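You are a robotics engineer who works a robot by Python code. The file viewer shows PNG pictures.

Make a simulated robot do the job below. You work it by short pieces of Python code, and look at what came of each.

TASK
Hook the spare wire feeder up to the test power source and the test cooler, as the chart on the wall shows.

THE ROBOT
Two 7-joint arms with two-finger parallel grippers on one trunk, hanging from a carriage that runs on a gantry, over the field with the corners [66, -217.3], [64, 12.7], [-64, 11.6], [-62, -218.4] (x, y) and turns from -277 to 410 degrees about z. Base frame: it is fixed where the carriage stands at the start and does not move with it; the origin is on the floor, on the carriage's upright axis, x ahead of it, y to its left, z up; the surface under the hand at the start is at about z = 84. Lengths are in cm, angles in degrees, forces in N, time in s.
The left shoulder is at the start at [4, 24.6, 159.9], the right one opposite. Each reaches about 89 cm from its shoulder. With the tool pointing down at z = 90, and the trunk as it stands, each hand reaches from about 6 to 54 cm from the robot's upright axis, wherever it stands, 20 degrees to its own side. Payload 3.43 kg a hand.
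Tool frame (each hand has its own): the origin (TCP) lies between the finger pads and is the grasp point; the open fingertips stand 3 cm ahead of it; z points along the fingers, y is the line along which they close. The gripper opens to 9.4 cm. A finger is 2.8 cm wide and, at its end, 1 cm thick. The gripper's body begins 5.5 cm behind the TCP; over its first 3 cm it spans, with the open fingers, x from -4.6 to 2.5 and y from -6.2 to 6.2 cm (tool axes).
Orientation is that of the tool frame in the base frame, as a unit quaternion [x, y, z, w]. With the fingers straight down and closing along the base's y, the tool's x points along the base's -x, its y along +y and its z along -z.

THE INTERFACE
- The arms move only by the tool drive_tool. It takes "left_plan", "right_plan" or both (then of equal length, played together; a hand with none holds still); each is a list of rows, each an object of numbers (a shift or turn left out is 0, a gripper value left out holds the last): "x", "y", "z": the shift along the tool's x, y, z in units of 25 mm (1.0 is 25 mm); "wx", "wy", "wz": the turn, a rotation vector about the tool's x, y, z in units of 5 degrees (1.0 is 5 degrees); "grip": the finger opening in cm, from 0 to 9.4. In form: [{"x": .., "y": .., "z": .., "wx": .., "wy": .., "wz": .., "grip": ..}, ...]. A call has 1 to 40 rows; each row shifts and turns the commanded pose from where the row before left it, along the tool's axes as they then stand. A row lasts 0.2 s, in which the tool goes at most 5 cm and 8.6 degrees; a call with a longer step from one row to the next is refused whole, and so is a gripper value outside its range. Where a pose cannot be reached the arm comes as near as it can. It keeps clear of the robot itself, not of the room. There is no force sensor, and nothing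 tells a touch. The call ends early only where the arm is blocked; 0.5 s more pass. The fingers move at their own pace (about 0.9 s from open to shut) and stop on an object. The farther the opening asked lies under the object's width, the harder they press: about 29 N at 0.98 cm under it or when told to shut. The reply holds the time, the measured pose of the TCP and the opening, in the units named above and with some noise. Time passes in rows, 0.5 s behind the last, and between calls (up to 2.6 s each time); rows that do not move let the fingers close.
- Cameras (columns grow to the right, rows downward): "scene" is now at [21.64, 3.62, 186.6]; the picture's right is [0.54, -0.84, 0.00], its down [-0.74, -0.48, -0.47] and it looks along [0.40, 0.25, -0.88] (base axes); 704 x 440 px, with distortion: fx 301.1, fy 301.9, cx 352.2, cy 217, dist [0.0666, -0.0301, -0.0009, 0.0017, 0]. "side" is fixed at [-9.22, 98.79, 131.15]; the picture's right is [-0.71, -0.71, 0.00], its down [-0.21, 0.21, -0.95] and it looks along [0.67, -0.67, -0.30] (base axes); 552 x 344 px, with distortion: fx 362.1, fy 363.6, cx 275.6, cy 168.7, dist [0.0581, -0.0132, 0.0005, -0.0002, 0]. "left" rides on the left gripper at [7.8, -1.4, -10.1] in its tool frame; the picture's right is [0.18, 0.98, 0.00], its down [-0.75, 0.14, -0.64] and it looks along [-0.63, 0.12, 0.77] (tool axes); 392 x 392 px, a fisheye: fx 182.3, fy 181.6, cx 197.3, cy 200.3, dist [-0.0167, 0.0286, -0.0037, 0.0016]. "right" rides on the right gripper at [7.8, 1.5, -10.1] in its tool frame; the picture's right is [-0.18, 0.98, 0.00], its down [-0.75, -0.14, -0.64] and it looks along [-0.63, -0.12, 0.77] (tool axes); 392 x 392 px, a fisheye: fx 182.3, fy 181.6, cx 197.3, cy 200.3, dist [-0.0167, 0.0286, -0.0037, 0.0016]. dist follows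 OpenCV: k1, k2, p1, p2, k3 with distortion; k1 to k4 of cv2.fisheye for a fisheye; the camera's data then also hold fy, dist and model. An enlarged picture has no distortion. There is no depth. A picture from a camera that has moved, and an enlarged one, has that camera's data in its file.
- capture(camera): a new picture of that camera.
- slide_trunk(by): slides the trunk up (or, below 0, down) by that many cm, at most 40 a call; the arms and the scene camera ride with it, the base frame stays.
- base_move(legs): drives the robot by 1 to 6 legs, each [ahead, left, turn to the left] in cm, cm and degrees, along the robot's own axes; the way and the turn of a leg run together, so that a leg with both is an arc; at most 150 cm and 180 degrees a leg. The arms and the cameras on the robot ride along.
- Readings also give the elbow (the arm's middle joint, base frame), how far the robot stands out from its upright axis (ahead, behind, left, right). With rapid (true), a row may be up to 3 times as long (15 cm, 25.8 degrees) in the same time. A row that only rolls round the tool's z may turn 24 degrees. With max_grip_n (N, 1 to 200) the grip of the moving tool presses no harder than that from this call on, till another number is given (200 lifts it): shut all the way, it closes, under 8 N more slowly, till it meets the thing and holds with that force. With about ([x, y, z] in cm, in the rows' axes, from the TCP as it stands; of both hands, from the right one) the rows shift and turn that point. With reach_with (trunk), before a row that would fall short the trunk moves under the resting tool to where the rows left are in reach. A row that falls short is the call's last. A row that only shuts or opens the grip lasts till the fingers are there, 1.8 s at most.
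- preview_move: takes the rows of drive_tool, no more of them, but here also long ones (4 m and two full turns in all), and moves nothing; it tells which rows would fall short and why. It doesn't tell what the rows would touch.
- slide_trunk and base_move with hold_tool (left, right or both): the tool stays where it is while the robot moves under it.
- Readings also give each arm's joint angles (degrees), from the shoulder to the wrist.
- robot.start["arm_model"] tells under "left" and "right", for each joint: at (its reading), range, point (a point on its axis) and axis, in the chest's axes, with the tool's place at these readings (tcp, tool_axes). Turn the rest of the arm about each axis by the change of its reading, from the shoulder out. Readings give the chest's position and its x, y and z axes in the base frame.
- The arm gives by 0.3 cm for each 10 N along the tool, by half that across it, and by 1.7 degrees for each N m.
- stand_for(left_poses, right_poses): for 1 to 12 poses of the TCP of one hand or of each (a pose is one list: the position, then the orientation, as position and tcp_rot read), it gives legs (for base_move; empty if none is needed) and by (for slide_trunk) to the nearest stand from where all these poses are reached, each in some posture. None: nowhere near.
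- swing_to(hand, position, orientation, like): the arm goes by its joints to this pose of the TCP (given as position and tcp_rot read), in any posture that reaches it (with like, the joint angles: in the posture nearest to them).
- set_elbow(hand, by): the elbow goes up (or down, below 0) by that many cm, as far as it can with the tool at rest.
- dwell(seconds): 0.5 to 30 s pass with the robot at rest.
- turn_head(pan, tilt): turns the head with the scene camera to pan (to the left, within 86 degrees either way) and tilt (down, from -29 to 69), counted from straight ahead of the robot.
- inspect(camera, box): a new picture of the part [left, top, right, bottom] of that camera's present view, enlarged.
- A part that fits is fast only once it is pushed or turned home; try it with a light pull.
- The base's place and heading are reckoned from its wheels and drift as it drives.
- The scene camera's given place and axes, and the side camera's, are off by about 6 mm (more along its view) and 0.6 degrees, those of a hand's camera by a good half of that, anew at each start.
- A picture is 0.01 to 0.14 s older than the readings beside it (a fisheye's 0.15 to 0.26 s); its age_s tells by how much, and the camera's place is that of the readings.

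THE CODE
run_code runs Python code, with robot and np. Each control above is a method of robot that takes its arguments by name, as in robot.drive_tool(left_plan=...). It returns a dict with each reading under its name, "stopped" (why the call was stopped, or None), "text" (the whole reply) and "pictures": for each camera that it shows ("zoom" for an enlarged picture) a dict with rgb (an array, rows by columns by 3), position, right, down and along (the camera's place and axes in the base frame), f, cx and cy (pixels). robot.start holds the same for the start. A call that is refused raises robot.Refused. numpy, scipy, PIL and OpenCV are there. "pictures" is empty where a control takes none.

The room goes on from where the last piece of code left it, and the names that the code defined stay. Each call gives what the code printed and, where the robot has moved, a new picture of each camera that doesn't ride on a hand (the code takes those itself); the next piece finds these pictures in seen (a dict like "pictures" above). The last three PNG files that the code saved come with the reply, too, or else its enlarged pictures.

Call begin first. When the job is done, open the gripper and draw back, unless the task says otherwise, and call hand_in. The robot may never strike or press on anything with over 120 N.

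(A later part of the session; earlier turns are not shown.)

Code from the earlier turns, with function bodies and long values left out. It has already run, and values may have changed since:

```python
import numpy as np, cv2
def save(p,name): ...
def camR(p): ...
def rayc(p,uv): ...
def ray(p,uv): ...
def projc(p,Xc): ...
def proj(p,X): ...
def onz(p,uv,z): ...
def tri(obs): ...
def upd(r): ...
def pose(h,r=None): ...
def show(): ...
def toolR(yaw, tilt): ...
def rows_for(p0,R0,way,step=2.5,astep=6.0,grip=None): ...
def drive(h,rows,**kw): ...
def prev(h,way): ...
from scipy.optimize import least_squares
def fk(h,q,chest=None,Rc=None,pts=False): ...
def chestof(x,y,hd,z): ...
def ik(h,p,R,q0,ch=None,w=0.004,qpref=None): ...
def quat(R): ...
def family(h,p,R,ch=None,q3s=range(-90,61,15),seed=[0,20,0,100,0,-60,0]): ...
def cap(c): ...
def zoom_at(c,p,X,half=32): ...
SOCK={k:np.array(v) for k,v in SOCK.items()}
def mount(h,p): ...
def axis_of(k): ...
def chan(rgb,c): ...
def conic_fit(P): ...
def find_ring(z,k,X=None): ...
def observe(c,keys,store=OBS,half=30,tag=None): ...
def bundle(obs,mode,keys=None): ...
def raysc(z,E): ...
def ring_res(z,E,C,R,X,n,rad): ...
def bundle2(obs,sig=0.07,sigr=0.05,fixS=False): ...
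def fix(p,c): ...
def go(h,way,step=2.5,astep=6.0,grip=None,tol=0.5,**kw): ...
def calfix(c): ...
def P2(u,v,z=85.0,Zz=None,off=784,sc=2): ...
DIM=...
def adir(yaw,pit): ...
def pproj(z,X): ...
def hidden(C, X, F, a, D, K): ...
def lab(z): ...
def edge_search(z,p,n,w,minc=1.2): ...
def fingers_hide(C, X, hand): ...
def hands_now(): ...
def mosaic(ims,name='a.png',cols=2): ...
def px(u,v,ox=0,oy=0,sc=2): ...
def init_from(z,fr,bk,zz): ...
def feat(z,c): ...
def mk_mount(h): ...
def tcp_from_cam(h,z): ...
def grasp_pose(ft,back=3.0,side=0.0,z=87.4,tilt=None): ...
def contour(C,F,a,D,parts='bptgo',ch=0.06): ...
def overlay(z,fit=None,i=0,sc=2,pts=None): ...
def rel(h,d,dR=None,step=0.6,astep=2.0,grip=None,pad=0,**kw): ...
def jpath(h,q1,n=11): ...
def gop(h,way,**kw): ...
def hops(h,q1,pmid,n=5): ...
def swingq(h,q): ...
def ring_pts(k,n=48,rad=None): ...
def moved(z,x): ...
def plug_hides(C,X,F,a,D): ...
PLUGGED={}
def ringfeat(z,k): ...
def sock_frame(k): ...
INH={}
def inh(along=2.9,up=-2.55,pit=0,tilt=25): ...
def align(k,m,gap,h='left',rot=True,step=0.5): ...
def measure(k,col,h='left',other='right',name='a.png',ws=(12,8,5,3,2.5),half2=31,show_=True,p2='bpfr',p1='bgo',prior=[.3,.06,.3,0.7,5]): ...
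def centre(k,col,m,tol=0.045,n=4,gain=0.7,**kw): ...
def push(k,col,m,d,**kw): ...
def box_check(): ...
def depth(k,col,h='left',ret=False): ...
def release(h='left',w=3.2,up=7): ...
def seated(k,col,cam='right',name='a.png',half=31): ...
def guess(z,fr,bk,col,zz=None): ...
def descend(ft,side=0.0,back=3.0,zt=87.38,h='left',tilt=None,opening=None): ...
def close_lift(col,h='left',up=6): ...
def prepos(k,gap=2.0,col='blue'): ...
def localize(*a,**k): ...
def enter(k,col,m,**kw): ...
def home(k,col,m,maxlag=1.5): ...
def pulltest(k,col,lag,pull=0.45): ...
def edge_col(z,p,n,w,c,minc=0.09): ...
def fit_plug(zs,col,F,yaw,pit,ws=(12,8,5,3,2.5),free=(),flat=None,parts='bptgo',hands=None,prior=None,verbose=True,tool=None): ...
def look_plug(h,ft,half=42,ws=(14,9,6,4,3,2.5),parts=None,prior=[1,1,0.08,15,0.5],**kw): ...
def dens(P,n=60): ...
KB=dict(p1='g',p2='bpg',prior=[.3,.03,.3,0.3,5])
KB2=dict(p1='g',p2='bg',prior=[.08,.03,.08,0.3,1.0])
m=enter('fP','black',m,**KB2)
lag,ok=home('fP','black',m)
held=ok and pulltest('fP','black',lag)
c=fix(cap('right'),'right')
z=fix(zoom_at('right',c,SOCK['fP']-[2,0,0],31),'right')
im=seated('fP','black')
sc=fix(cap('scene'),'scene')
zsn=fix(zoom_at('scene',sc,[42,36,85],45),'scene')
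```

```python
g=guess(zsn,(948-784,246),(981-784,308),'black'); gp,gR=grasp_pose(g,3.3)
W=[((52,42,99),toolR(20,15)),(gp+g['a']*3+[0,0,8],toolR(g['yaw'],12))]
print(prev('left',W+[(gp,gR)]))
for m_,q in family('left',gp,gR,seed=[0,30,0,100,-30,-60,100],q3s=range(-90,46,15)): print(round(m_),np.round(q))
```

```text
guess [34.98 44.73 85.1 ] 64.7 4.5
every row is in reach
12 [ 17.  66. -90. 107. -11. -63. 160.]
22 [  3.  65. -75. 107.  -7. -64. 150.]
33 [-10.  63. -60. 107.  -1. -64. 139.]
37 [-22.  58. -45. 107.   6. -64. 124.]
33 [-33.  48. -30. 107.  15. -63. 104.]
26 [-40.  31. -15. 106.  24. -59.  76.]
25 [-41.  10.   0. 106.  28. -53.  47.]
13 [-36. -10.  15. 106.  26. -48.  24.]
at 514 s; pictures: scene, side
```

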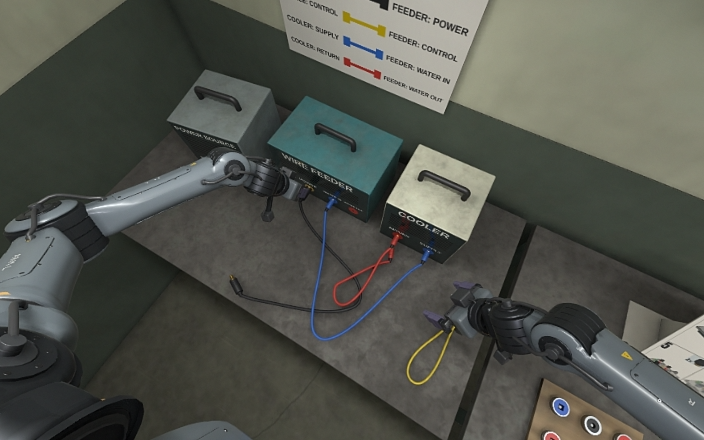

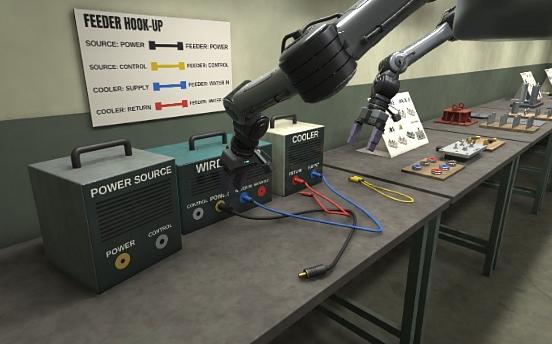

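```python
gop('left',W,step=1.8,astep=5,grip=3.6); upd(robot.dwell(seconds=0.6))
ft,z,t,R=look_plug('left',g,half=46,ws=(22,14,9,6,4,3,2.5)); i0=overlay(z,ft)
ninl=int(ft['M'][0][2].sum())
if ninl>45 and abs(ft['yaw']-g['yaw'])<8:
    i1,i2=descend(ft,back=3.35,opening=3.6); i3=close_lift('black',up=4.5); mosaic([i0,i3])
else: mosaic([i0],cols=1)
show()
```

```text
black F [34.92 44.56 85.05] yaw 64.7 pit -0.4 {} n [61] inl 59 med 0.28
black F [34.86 44.52 85.12] yaw 64.3 pit -0.2 {} n [50] inl 37 med 0.51
correction [-0.    0.17 -2.22]
down at [33.44 41.54 87.46]
width 2.06
width 2.06
left [33.57 41.4  91.88] z [ 0.18  0.38 -0.91] x [-0.39 -0.82 -0.42] w 2.06 q [-17.7, 67.2, -48.4, 116.3, -9.6, -67.6, 143.8] elb [16.04, 56.4, 133.73]
right [ 56.11 -10.02 102.89] z [ 0.14  0.39 -0.91] x [-0.31 -0.86 -0.42] w 9.43 q [73.5, 43.5, -110.8, 107.5, -36.8, -14.8, 72.7] elb [43.2, -44.33, 140.23]
base [14.27, 1.62, -0.0] chest [14.26, 1.43, 148.96] t 528.0
at 528 s; pictures: scene, side, a.png
```

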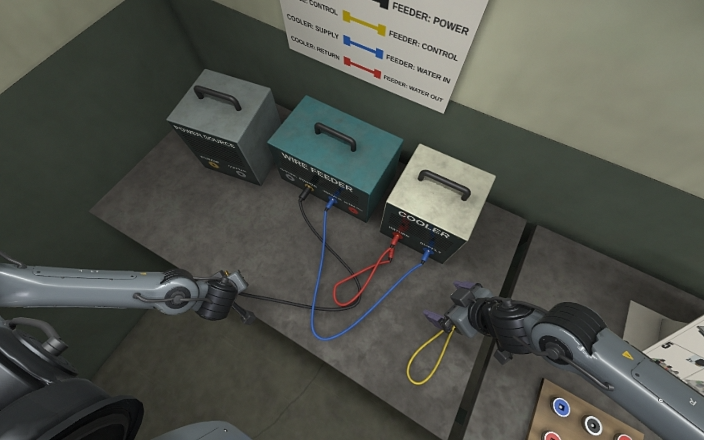

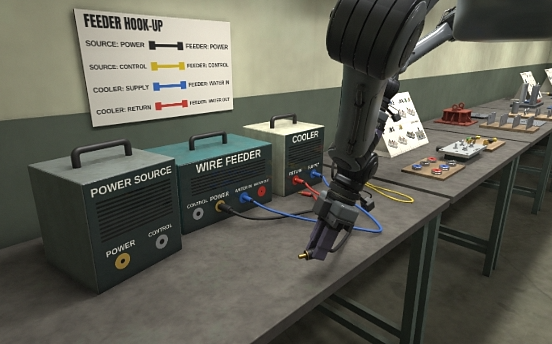

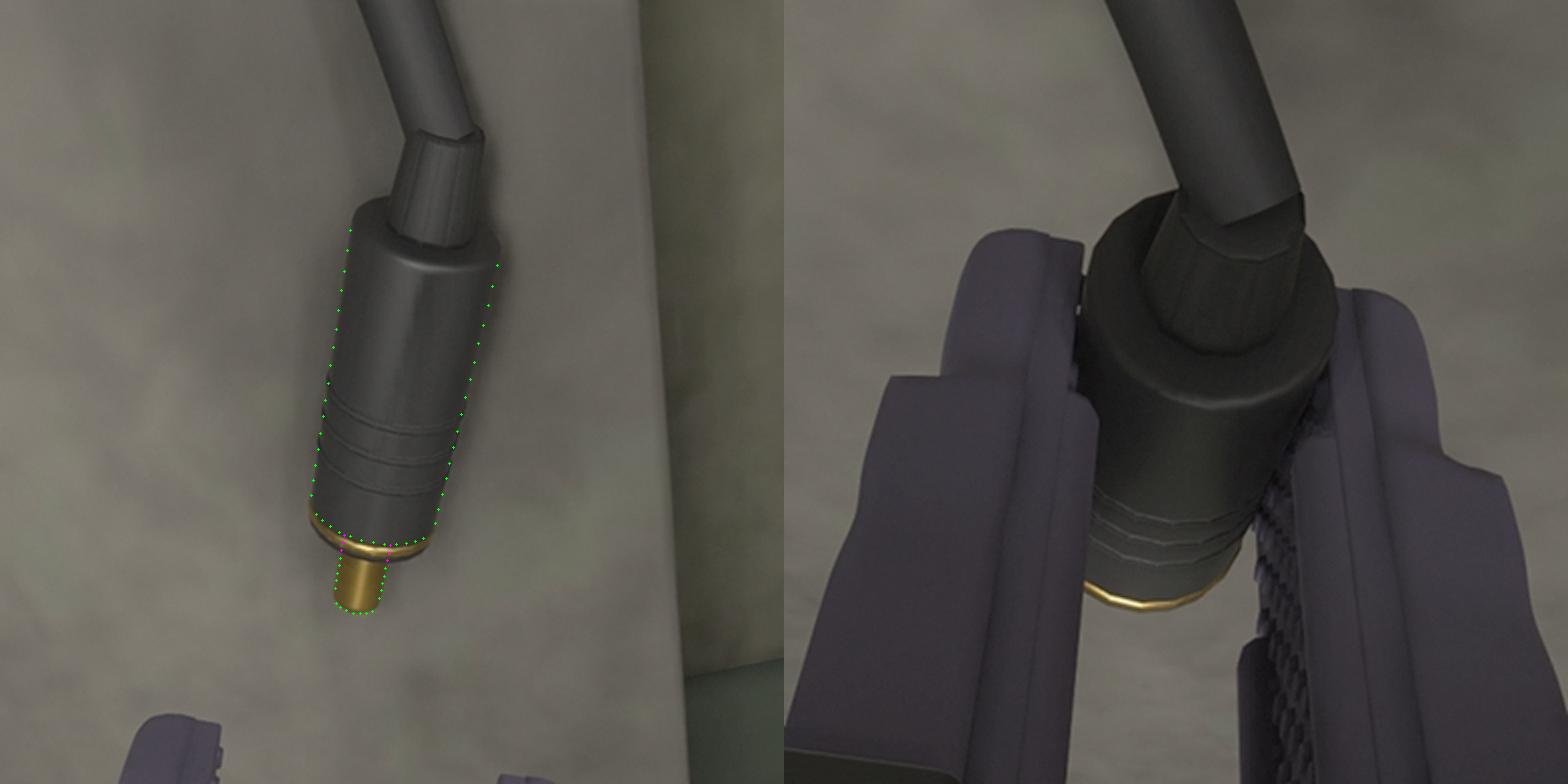

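```python
gop('right',[((54,-10,110),toolR(70,25))])
r=upd(robot.slide_trunk(by=-7,hold_tool='left')); 
W=[((35,48,90.5),toolR(62,25)),((38,58,90.5),toolR(52,25)),((43,65,91),toolR(35,26))]
gop('left',W,step=1.0,astep=3); show()
```

```text
left [42.86 65.34 91.02] z [ 0.36  0.25 -0.9 ] x [-0.73 -0.52 -0.43] w 2.06 q [-36.9, 94.2, -27.7, 96.3, -4.9, -18.6, 126.9] elb [21.18, 60.07, 141.35]
right [ 53.96 -10.09 103.21] z [ 0.14  0.39 -0.91] x [-0.31 -0.85 -0.42] w 9.43 q [80.3, 48.4, -108.0, 119.4, -44.9, -15.6, 81.5] elb [42.45, -46.23, 136.95]
base [14.27, 1.62, -0.0] chest [14.26, 1.58, 142.04] t 536.6
at 537 s; pictures: scene, side
```

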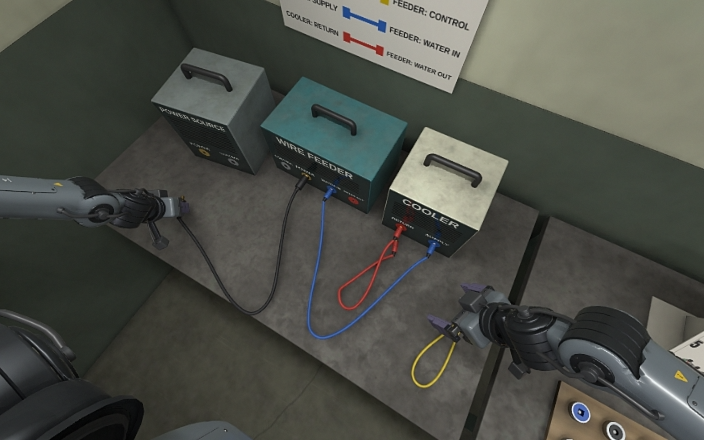

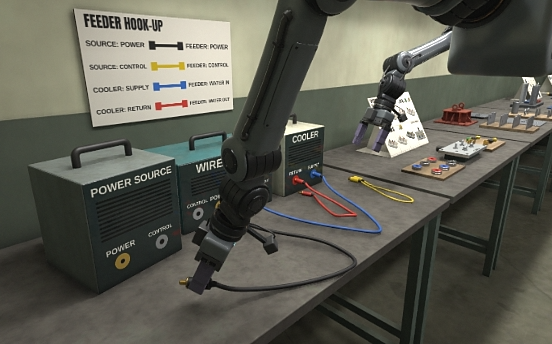

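```python
INH.update(inh(3.4,-2.5,-5)); INH['F'][1]=-0.07
p,R=prepos('sP',gap=2.5,col='black'); gop('left',[(p,R)],step=1.0,astep=3)
for tp in [(55,30,99),(55,27,99),(55,24,99)]:
    W=[((56,8,103),toolR(78,30)),(tp,toolR(82,42))]; t_=prev('right',W); print(tp,t_)
    if 'every row' in t_: gop('right',W,step=1.5); break
upd(robot.dwell(seconds=1)); show()
def localize(zs,hands,plugs=(),**k):
    k.setdefault('verbose',False); return _loc2(zs,hands,plugs,**k)
import types
def _loc2(zs,hands,plugs=(),keys=None,ws=(9,5,3,2),sig=0.12,sigr=0.06,verbose=True):
    x=np.zeros(6); plugs=list(plugs)+[(SOCK[k],axis_of(k),DIM[c]) for k,c in PLUGGED.items()]
    for w in ws:
        M=[]
        for z in zs:
            q=moved(z,x)
            for k in (keys or SOCK):
                X,N=ring_pts(k)
                if ((X-q['position'])@q['along']).min()<3: continue
                p=pproj(q,X); H,W=z['rgb'].shape[:2]; ins=(p[:,0]>6)&(p[:,0]<W-6)&(p[:,1]>6)&(p[:,1]<H-6)
                if ins.sum()<6 or z['f']/np.linalg.norm(SOCK[k]-q['position'])<14: continue
                tg=pproj(q,X+0.01*np.cross(axis_of(k),N))-p; tg/=np.linalg.norm(tg,axis=1)[:,None]; n=np.c_[-tg[:,1],tg[:,0]]; n*=np.sign(((pproj(q,X+0.01*N)-p)*n).sum(1))[:,None]
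                e,ok=edge_col(z,p,n,w,ringfeat(z,k),0.1); ok&=ins
                for hd in hands: ok&=~fingers_hide(q['position'],X,(hd[0],hd[1],hd[2]-0.6))&~fingers_hide(q['position'],X,(hd[0],hd[1],hd[2]+0.3))
                for pl in plugs: ok&=~plug_hides(q['position'],X,*pl)
                if ok.sum()>=4: M.append((z,k,X[ok],e[ok],n[ok]))
        def f(x): return np.concatenate([((pproj(moved(z,x),X)-e)*n).sum(1) for z,k,X,e,n in M]+[np.zeros(0)])
        def g(x):
            r=f(x); sc=max(w/3,0.6); return np.r_[np.sign(r)*sc*np.sqrt(np.log1p((r/sc)**2))/0.8,x[:3]/sig,x[3:]/sigr]
        x=least_squares(g,x,x_scale=[.1,.1,.1,.1,.1,.1]).x
    r=f(x); LAST['loc']=(x,[(k,len(X)) for z,k,X,e,n in M],float(np.median(np.abs(r))) if len(r) else -1); LOG.append(LAST['loc'])
    if verbose: print(' loc',*LAST['loc'])
    return [moved(z,x) for z in zs]
LAST={};LOG=[]
m=measure('sP','black',ws=(9,6,4,3,2.5),**KB); print(LOG[-2:])
m2=measure('sP','black',other='side',half2=29,name='b.png',ws=(9,6,4,3,2.5),**KB); print(LOG[-1:])
```

```text
(55, 30, 99) every row is in reach
left [54.21 71.18 91.12] z [ 0.49  0.09 -0.87] x [-0.85 -0.15 -0.5 ] w 2.06 q [-5.1, 72.7, -24.8, 66.3, -26.6, 1.9, 77.5] elb [20.22, 57.98, 130.35]
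right [55.08 29.87 99.34] z [ 0.09  0.66 -0.74] x [-0.1  -0.73 -0.67] w 9.43 q [66.5, -9.7, -104.4, 68.2, -28.9, -10.3, 74.8] elb [48.07, -14.39, 128.19]
base [14.27, 1.62, -0.0] chest [14.25, 1.57, 142.06] t 547.0
black F [57.86 71.78 89.15] yaw 10.1 pit 1.0 {} n [8, 38] inl 42 med 0.21
TIP along,left,up [-2.64 -0.19  0.23] FACE [-4.14 -0.19  0.2 ] dyaw -0.0 pitch 1.0 | in tool F [-2.14 -0.1   3.57] a [-0.87  0.    0.49]
[(array([-0.06,  0.07, -0.05, -0.04, -0.  ,  0.02]), [('sP', 11), ('sC', 48)], 0.06159882775813859), (array([-0.05,  0.15,  0.06, -0.04, -0.01, -0.03]), [('sP', 48), ('sC', 48)], 0.1162997690514412)]
black F [58.08 71.81 89.05] yaw 10.1 pit 0.7 {} n [8, 7] inl 11 med 0.53
TIP along,left,up [-2.41 -0.21  0.11] FACE [-3.91 -0.21  0.1 ] dyaw -0.1 pitch 0.7 | in tool F [-2.28 -0.12  3.78] a [-0.87  0.    0.49]
[(array([ 0.02,  0.  , -0.02,  0.  ,  0.  ,  0.  ]), [('sP', 24), ('sC', 4)], 0.03937747522271812)]
at 547 s; pictures: scene, side, a.png, b.png
```

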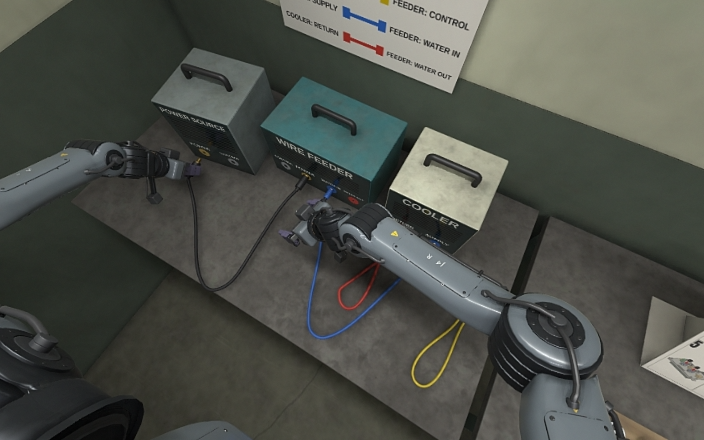

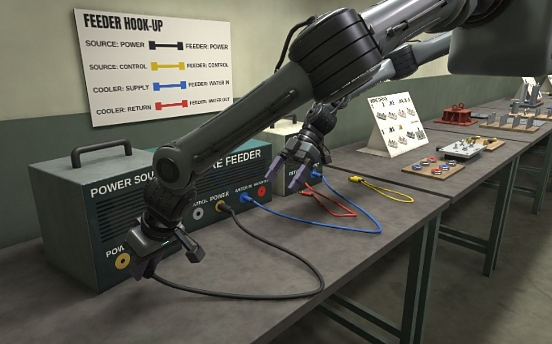

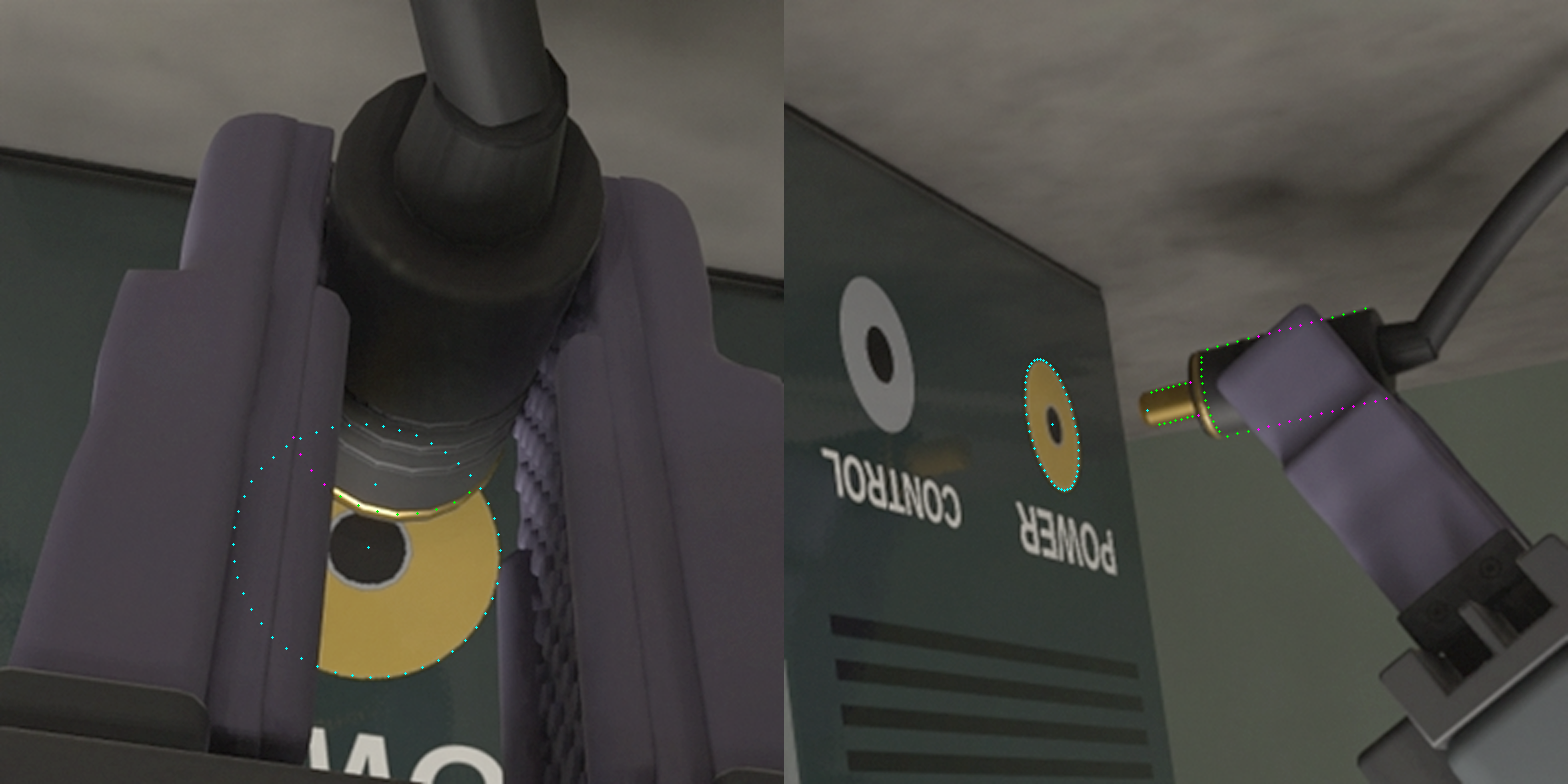

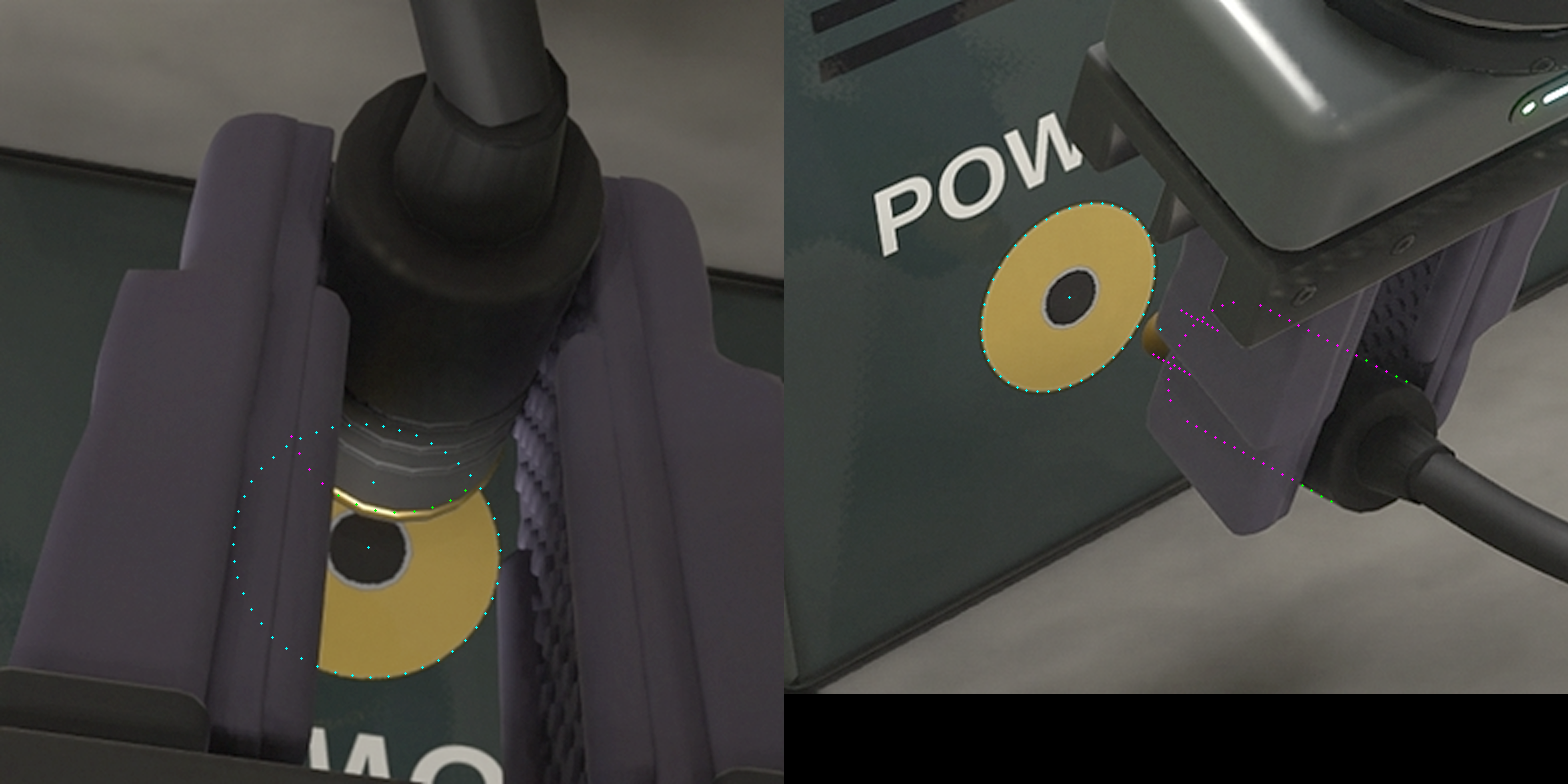

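```python
m=enter('sP','black',m,**KB2)
```

```text
moved [ 1.91  0.54 -0.14] read [2.11 0.55 0.05]
black F [59.81 72.28 89.09] yaw 10.1 pit 0.3 {} n [8, 23] inl 27 med 0.27
TIP along,left,up [-0.63 -0.05  0.15] FACE [-2.13 -0.05  0.14] dyaw -0.1 pitch 0.3 | in tool F [-2.11 -0.11  3.53] a [-0.87  0.    0.49]
moved [ 0.31  0.11 -0.15] read [ 0.28  0.13 -0.13]
black F [60.1  72.33 88.9 ] yaw 10.2 pit -0.2 {} n [8, 22] inl 28 med 0.26
TIP along,left,up [-0.33 -0.05 -0.06] FACE [-1.83 -0.05 -0.05] dyaw 0.0 pitch -0.2 | in tool F [-2.11 -0.12  3.53] a [-0.87  0.    0.49]
black F [60.11 72.33 88.9 ] yaw 10.2 pit -0.3 {} n [8, 22] inl 27 med 0.26
TIP along,left,up [-0.33 -0.05 -0.05] FACE [-1.83 -0.05 -0.05] dyaw 0.0 pitch -0.3 | in tool F [-2.11 -0.13  3.53] a [-0.87  0.    0.49]
black F [60.12 72.43 88.96] yaw 10.2 pit -0.1 {} n [8, 22] inl 26 med 0.20
TIP along,left,up [-0.29  0.05  0.01] FACE [-1.79  0.05  0.01] dyaw 0.1 pitch -0.1 | in tool F [-2.1  -0.13  3.52] a [-0.87  0.    0.48]
push 0.74 [ 0.02  0.28 -0.02]
black F [60.24 72.46 88.82] yaw 10.1 pit -0.7 {} n [8, 23] inl 29 med 0.27
TIP along,left,up [-0.17  0.05 -0.15] FACE [-1.67  0.05 -0.13] dyaw -0.0 pitch -0.7 | in tool F [-2.1  -0.14  3.53] a [-0.87  0.    0.49]
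at 556 s; pictures: scene, side, a.png
```

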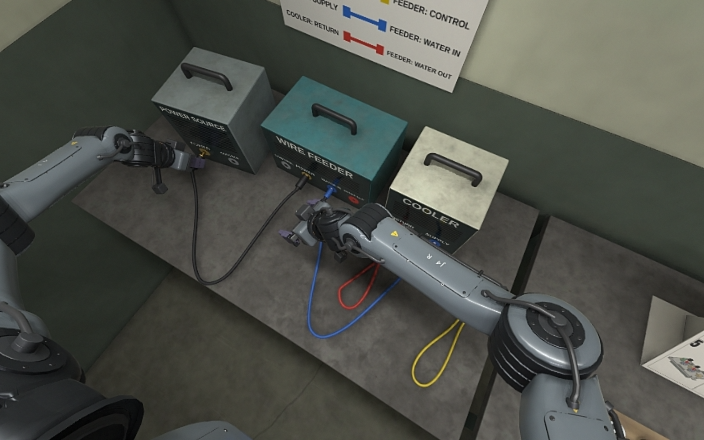

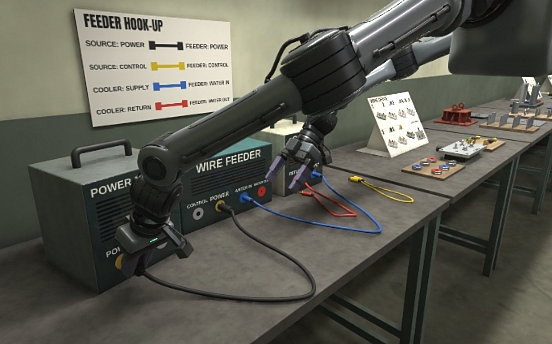

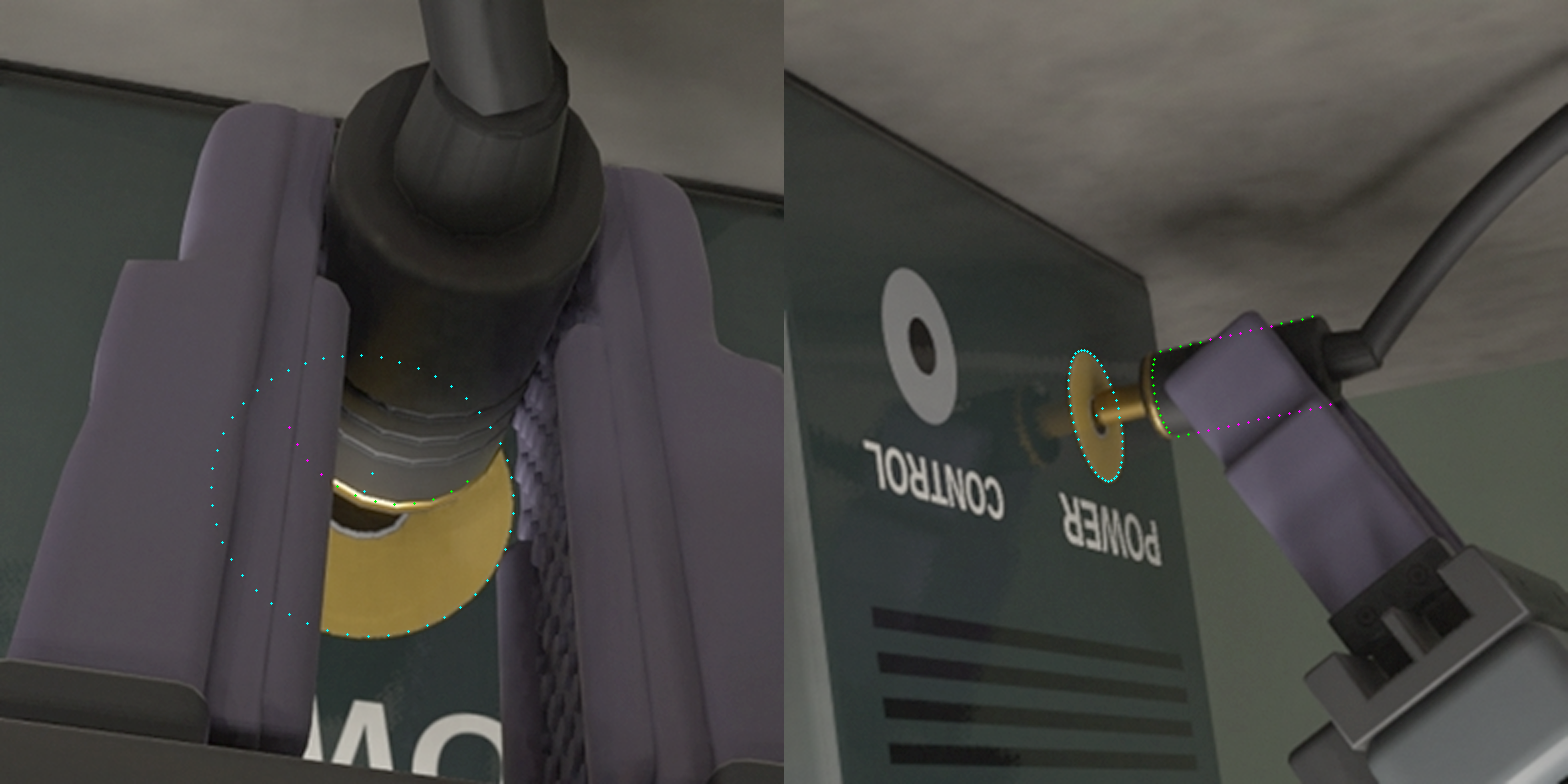

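```python
DIM['black']['Lp']=1.62
print(rel('left',-axis_of('sP')*0.8+[0,0,0.1],step=0.2)); upd(robot.dwell(seconds=0.8)); m=measure('sP','black',ws=(6,4,3,2.5),**KB2)
def creep(k,col,m,n=8,**kw):
    S=sock_frame(k)
    for i in range(n):
        e=m['e']
        if e[0]>0.12: break
        INH['F']=m['Ft'].copy(); INH['a']=m['at'].copy(); lat=np.hypot(e[1],e[2])
        adv=0.3 if lat<0.055 else max(-0.15,min(0.3,-0.2-e[0]))
        d=S[0]*adv-0.6*(S[1]*e[1]+S[2]*e[2]); rel('left',d,step=0.15); upd(robot.dwell(seconds=0.8)); print('adv %.2f'%adv); m=measure(k,col,ws=(6,4,3,2.5),**kw)
        if adv==0.3 and lat<0.055 and m['e'][0]-e[0]<0.1 and m['e'][0]>-0.15:
            print('rim; backing off'); rel('left',-S[0]*0.45,step=0.15); upd(robot.dwell(seconds=0.8)); m=measure(k,col,ws=(6,4,3,2.5),**kw)
    return m
m=creep('sP','black',m,**KB2)
```

```text
[-0.03 -0.09  0.14]
black F [60.02 72.38 89.06] yaw 10.3 pit -0.3 {} n [8, 22] inl 28 med 0.24
TIP along,left,up [-0.29  0.01  0.1 ] FACE [-1.91  0.01  0.11] dyaw 0.1 pitch -0.3 | in tool F [-2.1  -0.14  3.52] a [-0.87  0.    0.49]
adv 0.09
black F [60.13 72.4  88.99] yaw 10.1 pit -0.3 {} n [8, 22] inl 28 med 0.25
TIP along,left,up [-0.17  0.01  0.02] FACE [-1.79  0.01  0.03] dyaw -0.1 pitch -0.3 | in tool F [-2.1  -0.14  3.52] a [-0.87  0.    0.49]
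adv 0.30
black F [60.37 72.41 88.98] yaw 10.2 pit -0.3 {} n [8, 22] inl 27 med 0.25
TIP along,left,up [ 0.07 -0.02  0.02] FACE [-1.55 -0.02  0.03] dyaw 0.0 pitch -0.3 | in tool F [-2.1  -0.14  3.53] a [-0.87  0.    0.49]
adv 0.30
black F [60.41 72.4  88.98] yaw 10.0 pit -0.3 {} n [8, 23] inl 28 med 0.14
TIP along,left,up [ 0.11 -0.04  0.02] FACE [-1.51 -0.04  0.03] dyaw -0.2 pitch -0.3 | in tool F [-2.1  -0.14  3.53] a [-0.88  0.    0.48]
rim; backing off
black F [60.24 72.43 88.97] yaw 10.3 pit -0.3 {} n [8, 23] inl 29 med 0.25
TIP along,left,up [-0.05  0.03  0.01] FACE [-1.67  0.02  0.01] dyaw 0.1 pitch -0.3 | in tool F [-2.12 -0.14  3.55] a [-0.87  0.    0.49]
adv 0.30
black F [60.32 72.44 88.94] yaw 10.1 pit -0.4 {} n [8, 23] inl 28 med 0.22
TIP along,left,up [ 0.02  0.02 -0.03] FACE [-1.6   0.02 -0.02] dyaw -0.1 pitch -0.4 | in tool F [-2.1  -0.14  3.53] a [-0.87  0.    0.49]
rim; backing off
black F [60.1  72.46 88.95] yaw 10.3 pit -0.4 {} n [8, 23] inl 28 med 0.31
TIP along,left,up [-0.19  0.08 -0.02] FACE [-1.81  0.07 -0.01] dyaw 0.2 pitch -0.4 | in tool F [-2.13 -0.14  3.57] a [-0.87  0.    0.49]
adv -0.01
black F [60.11 72.45 88.93] yaw 10.4 pit -0.4 {} n [8, 23] inl 29 med 0.31
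TIP along,left,up [-0.18  0.07 -0.03] FACE [-1.8   0.07 -0.02] dyaw 0.2 pitch -0.4 | in tool F [-2.14 -0.14  3.57] a [-0.87  0.    0.49]
adv -0.02
black F [60.11 72.44 88.91] yaw 10.4 pit -0.4 {} n [8, 23] inl 29 med 0.26
TIP along,left,up [-0.18  0.07 -0.05] FACE [-1.8   0.06 -0.04] dyaw 0.2 pitch -0.4 | in tool F [-2.14 -0.14  3.57] a [-0.87  0.    0.49]
adv -0.02
black F [60.08 72.29 89.  ] yaw 10.2 pit -0.3 {} n [8, 22] inl 27 med 0.18
TIP along,left,up [-0.24 -0.09  0.04] FACE [-1.86 -0.09  0.05] dyaw 0.1 pitch -0.3 | in tool F [-2.1  -0.13  3.53] a [-0.87  0.    0.49]
adv 0.04
black F [60.17 72.32 88.99] yaw 10.1 pit -0.1 {} n [8, 22] inl 25 med 0.24
TIP along,left,up [-0.14 -0.07  0.03] FACE [-1.76 -0.07  0.04] dyaw -0.0 pitch -0.1 | in tool F [-2.08 -0.14  3.52] a [-0.88  0.    0.48]
at 573 s; pictures: scene, side, a.png
```

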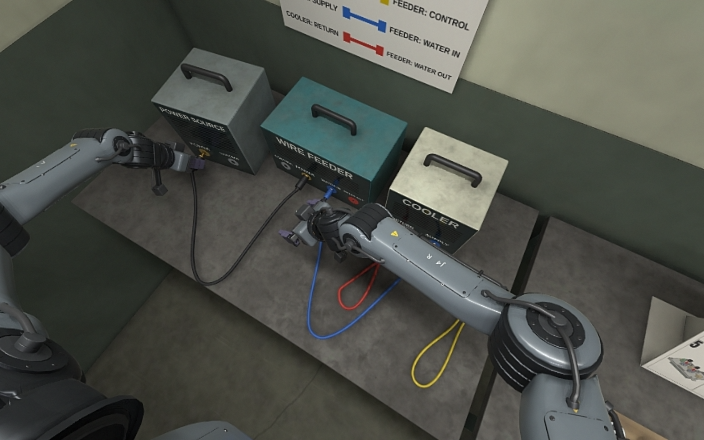

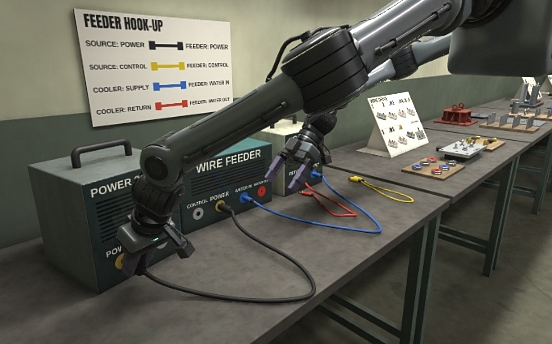

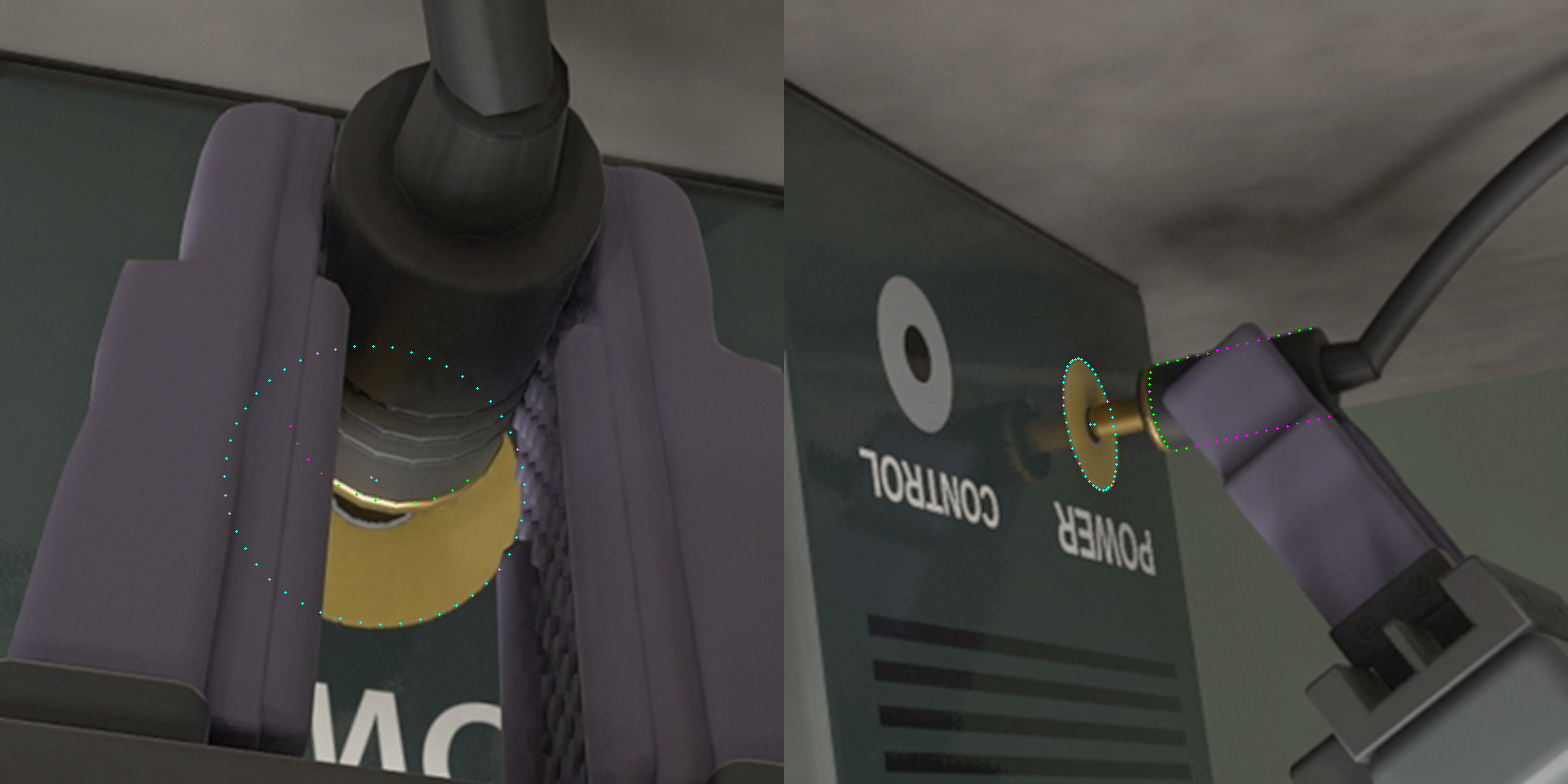

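```python
S=sock_frame('sP')
for i in range(4):
    e=m['e']; INH['F']=m['Ft'].copy(); INH['a']=m['at'].copy()
    rel('left',S[0]*0.3-0.6*(S[1]*e[1]+S[2]*e[2])*(e[0]<0.1),step=0.15); upd(robot.dwell(seconds=0.8)); m=measure('sP','black',ws=(6,4,3,2.5),**KB2)
    if m['e'][0]>0.35 or (np.hypot(*m['e'][1:])>0.11): break
```

```text
black F [60.33 72.4  88.93] yaw 10.2 pit -0.2 {} n [8, 22] inl 28 med 0.27
TIP along,left,up [ 0.03 -0.02 -0.03] FACE [-1.59 -0.02 -0.02] dyaw 0.0 pitch -0.2 | in tool F [-2.09 -0.14  3.52] a [-0.87  0.    0.49]
black F [60.45 72.38 89.01] yaw 10.1 pit -0.5 {} n [8, 23] inl 28 med 0.31
TIP along,left,up [ 0.14 -0.07  0.04] FACE [-1.48 -0.07  0.06] dyaw -0.0 pitch -0.5 | in tool F [-2.11 -0.14  3.54] a [-0.87  0.    0.49]
black F [60.82 72.42 89.04] yaw 10.0 pit -0.3 {} n [8, 22] inl 27 med 0.26
TIP along,left,up [ 0.51 -0.09  0.08] FACE [-1.11 -0.08  0.09] dyaw -0.1 pitch -0.3 | in tool F [-2.1  -0.14  3.53] a [-0.87  0.    0.49]
at 578 s; pictures: scene, side, a.png
```

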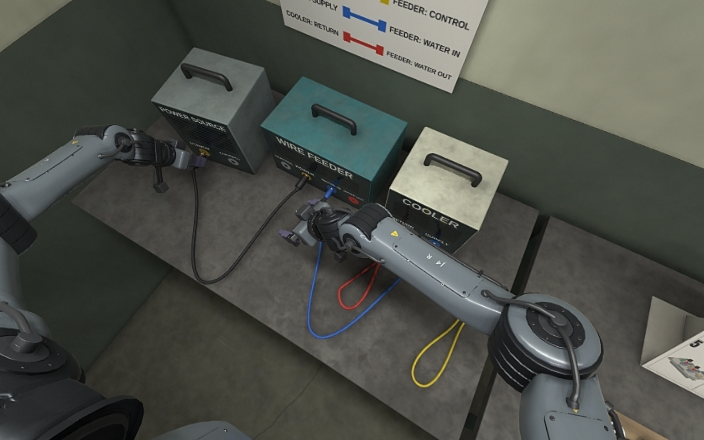

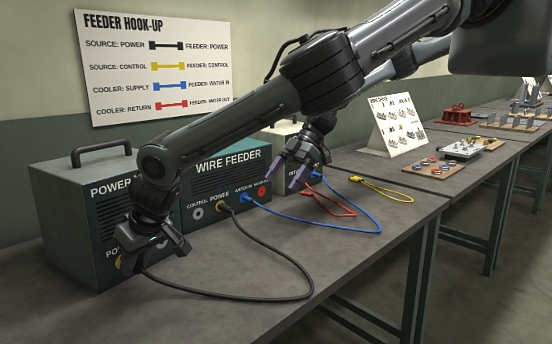

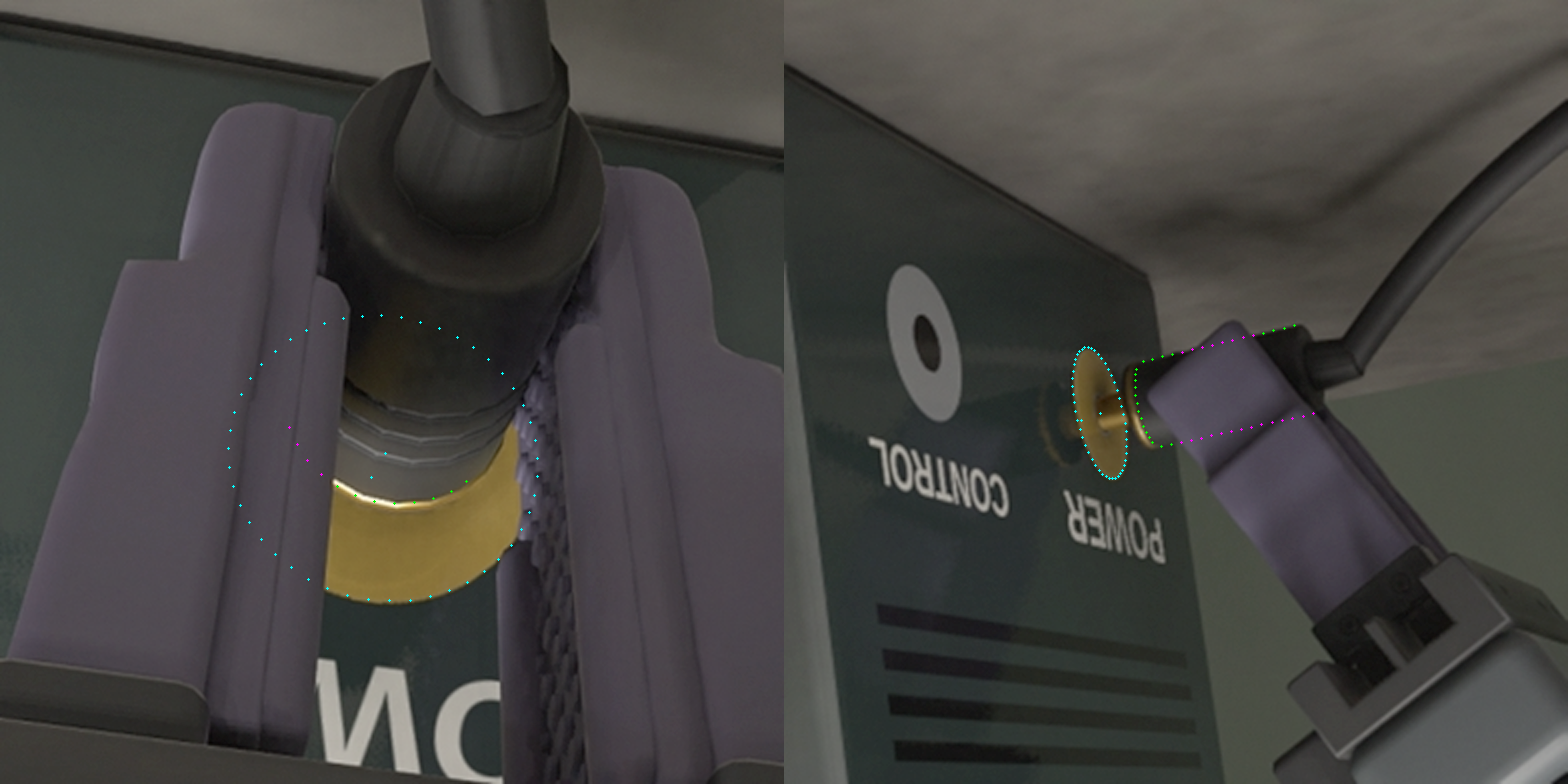

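```python
lag,ok=home('sP','black',m,maxlag=1.6); print(lag,ok)
held=ok and pulltest('sP','black',lag+0.15); print('held',held)
c=fix(cap('right'),'right'); z=fix(zoom_at('right',c,SOCK['sP']-[2,0,0],31),'right'); mosaic([overlay(depth('sP','black',ret=True)[1]),overlay(z)]); box_check()
```

```text
face [-1.107, -0.085, 0.09] slip {'g': -0.033, 'o': 0.192} chest [14.13, 1.43, 142.04]
face [-0.704, -0.085, 0.084] slip {'g': -0.034} chest [14.1, 1.51, 141.94]
   lag 0.20
face [-0.625, -0.093, 0.09] slip {'g': -0.034, 'o': 0.224} chest [14.07, 1.51, 141.94]
   lag 0.42
face [-0.529, -0.082, 0.09] slip {'g': -0.032, 'o': 0.047} chest [14.03, 1.56, 141.94]
   lag 0.62
face [-0.077, -0.091, 0.093] slip {'g': -0.03, 'o': 0.082} chest [14.06, 1.57, 141.94]
   lag 0.47
face [-0.087, -0.078, 0.066] slip {'g': 0.005, 'o': 0.169} chest [14.0, 1.57, 141.94]
   lag 0.78
face [-0.057, -0.08, 0.007] slip {'g': 0.099, 'o': 0.127} chest [14.05, 1.5, 142.04]
   lag 1.05
face [-0.047, -0.081, 0.005] slip {'g': 0.112, 'o': 0.063} chest [14.03, 1.49, 142.04]
1.18960470538571 True
face [-0.047, -0.081, 0.005] slip {'g': 0.112, 'o': 0.151} chest [14.03, 1.49, 142.04]
pulled: face [-0.077, -0.102, -0.032] slip {'g': 0.114, 'o': 0.055} chest [14.31, 1.52, 142.13]
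face [-0.081, -0.092, -0.011] slip {'g': 0.112, 'o': 0.144} chest [14.29, 1.47, 141.9]
held True
face [-0.081, -0.092, -0.011] slip {'g': 0.112, 'o': 0.063} chest [14.29, 1.47, 141.9]
side px shift (about 0.06 cm each) {'fC': [-0.48, 0.09], 'fO': [0.07, 0.07]}
at 590 s; pictures: scene, side, a.png
```

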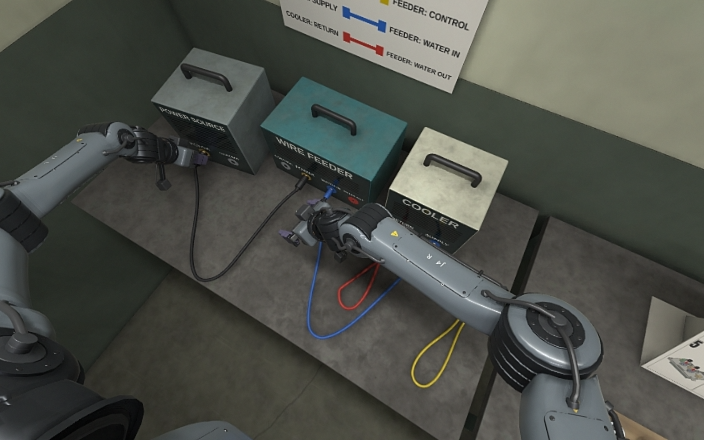

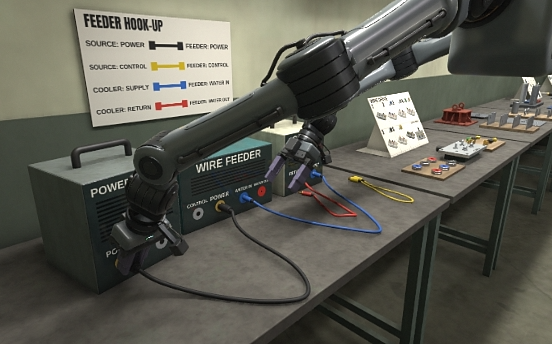

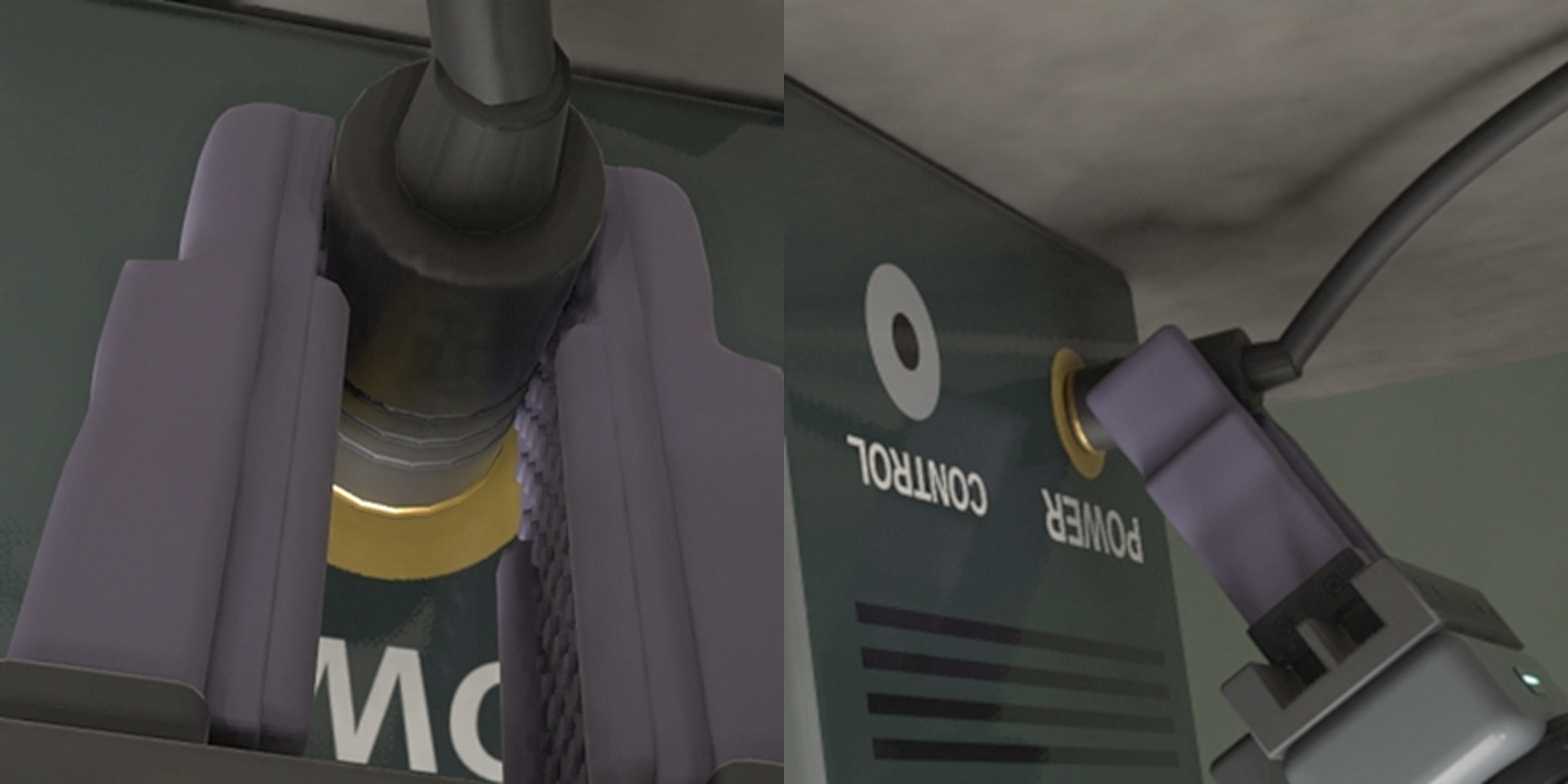

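```python
release(w=3.8); PLUGGED['sP']='black'; upd(robot.dwell(seconds=0.6)); gop('left',[((50,62,102),toolR(10,25))]); im=seated('sP','black')
im2=overlay(fix(zoom_at('side',fix(cap('side'),'side'),SOCK['sP']-[2,0,0],29),'side'))[:,160:944]
gop('right',[((56,10,103),toolR(75,30)),((54,-12,103),toolR(65,25))])
sc=fix(cap('scene'),'scene'); zsn=fix(zoom_at('scene',sc,[57,14,85],50),'scene'); save(zsn,'b.png'); mosaic([im,im2]); show(); box_check()
```

```text
sP face [-0.07  0.01  0.  ] pitch 0.9 n 48
left [ 50.2   61.88 102.07] z [ 0.42  0.07 -0.91] x [-0.89 -0.16 -0.43] w 3.84 q [-18.3, 109.6, -38.2, 104.8, -7.9, -4.6, 114.8] elb [23.83, 58.77, 149.96]
right [ 53.94 -12.   102.77] z [ 0.18  0.4  -0.9 ] x [-0.38 -0.82 -0.43] w 9.43 q [78.5, 52.4, -107.2, 120.8, -43.4, -17.6, 82.5] elb [40.65, -48.37, 136.46]
base [14.26, 1.62, -0.0] chest [14.35, 1.6, 141.99] t 600.5
side px shift (about 0.06 cm each) {'sC': [-0.49, 0.73], 'fO': [0.07, 0.06]}
at 600 s; pictures: scene, side, b.png, a.png
```

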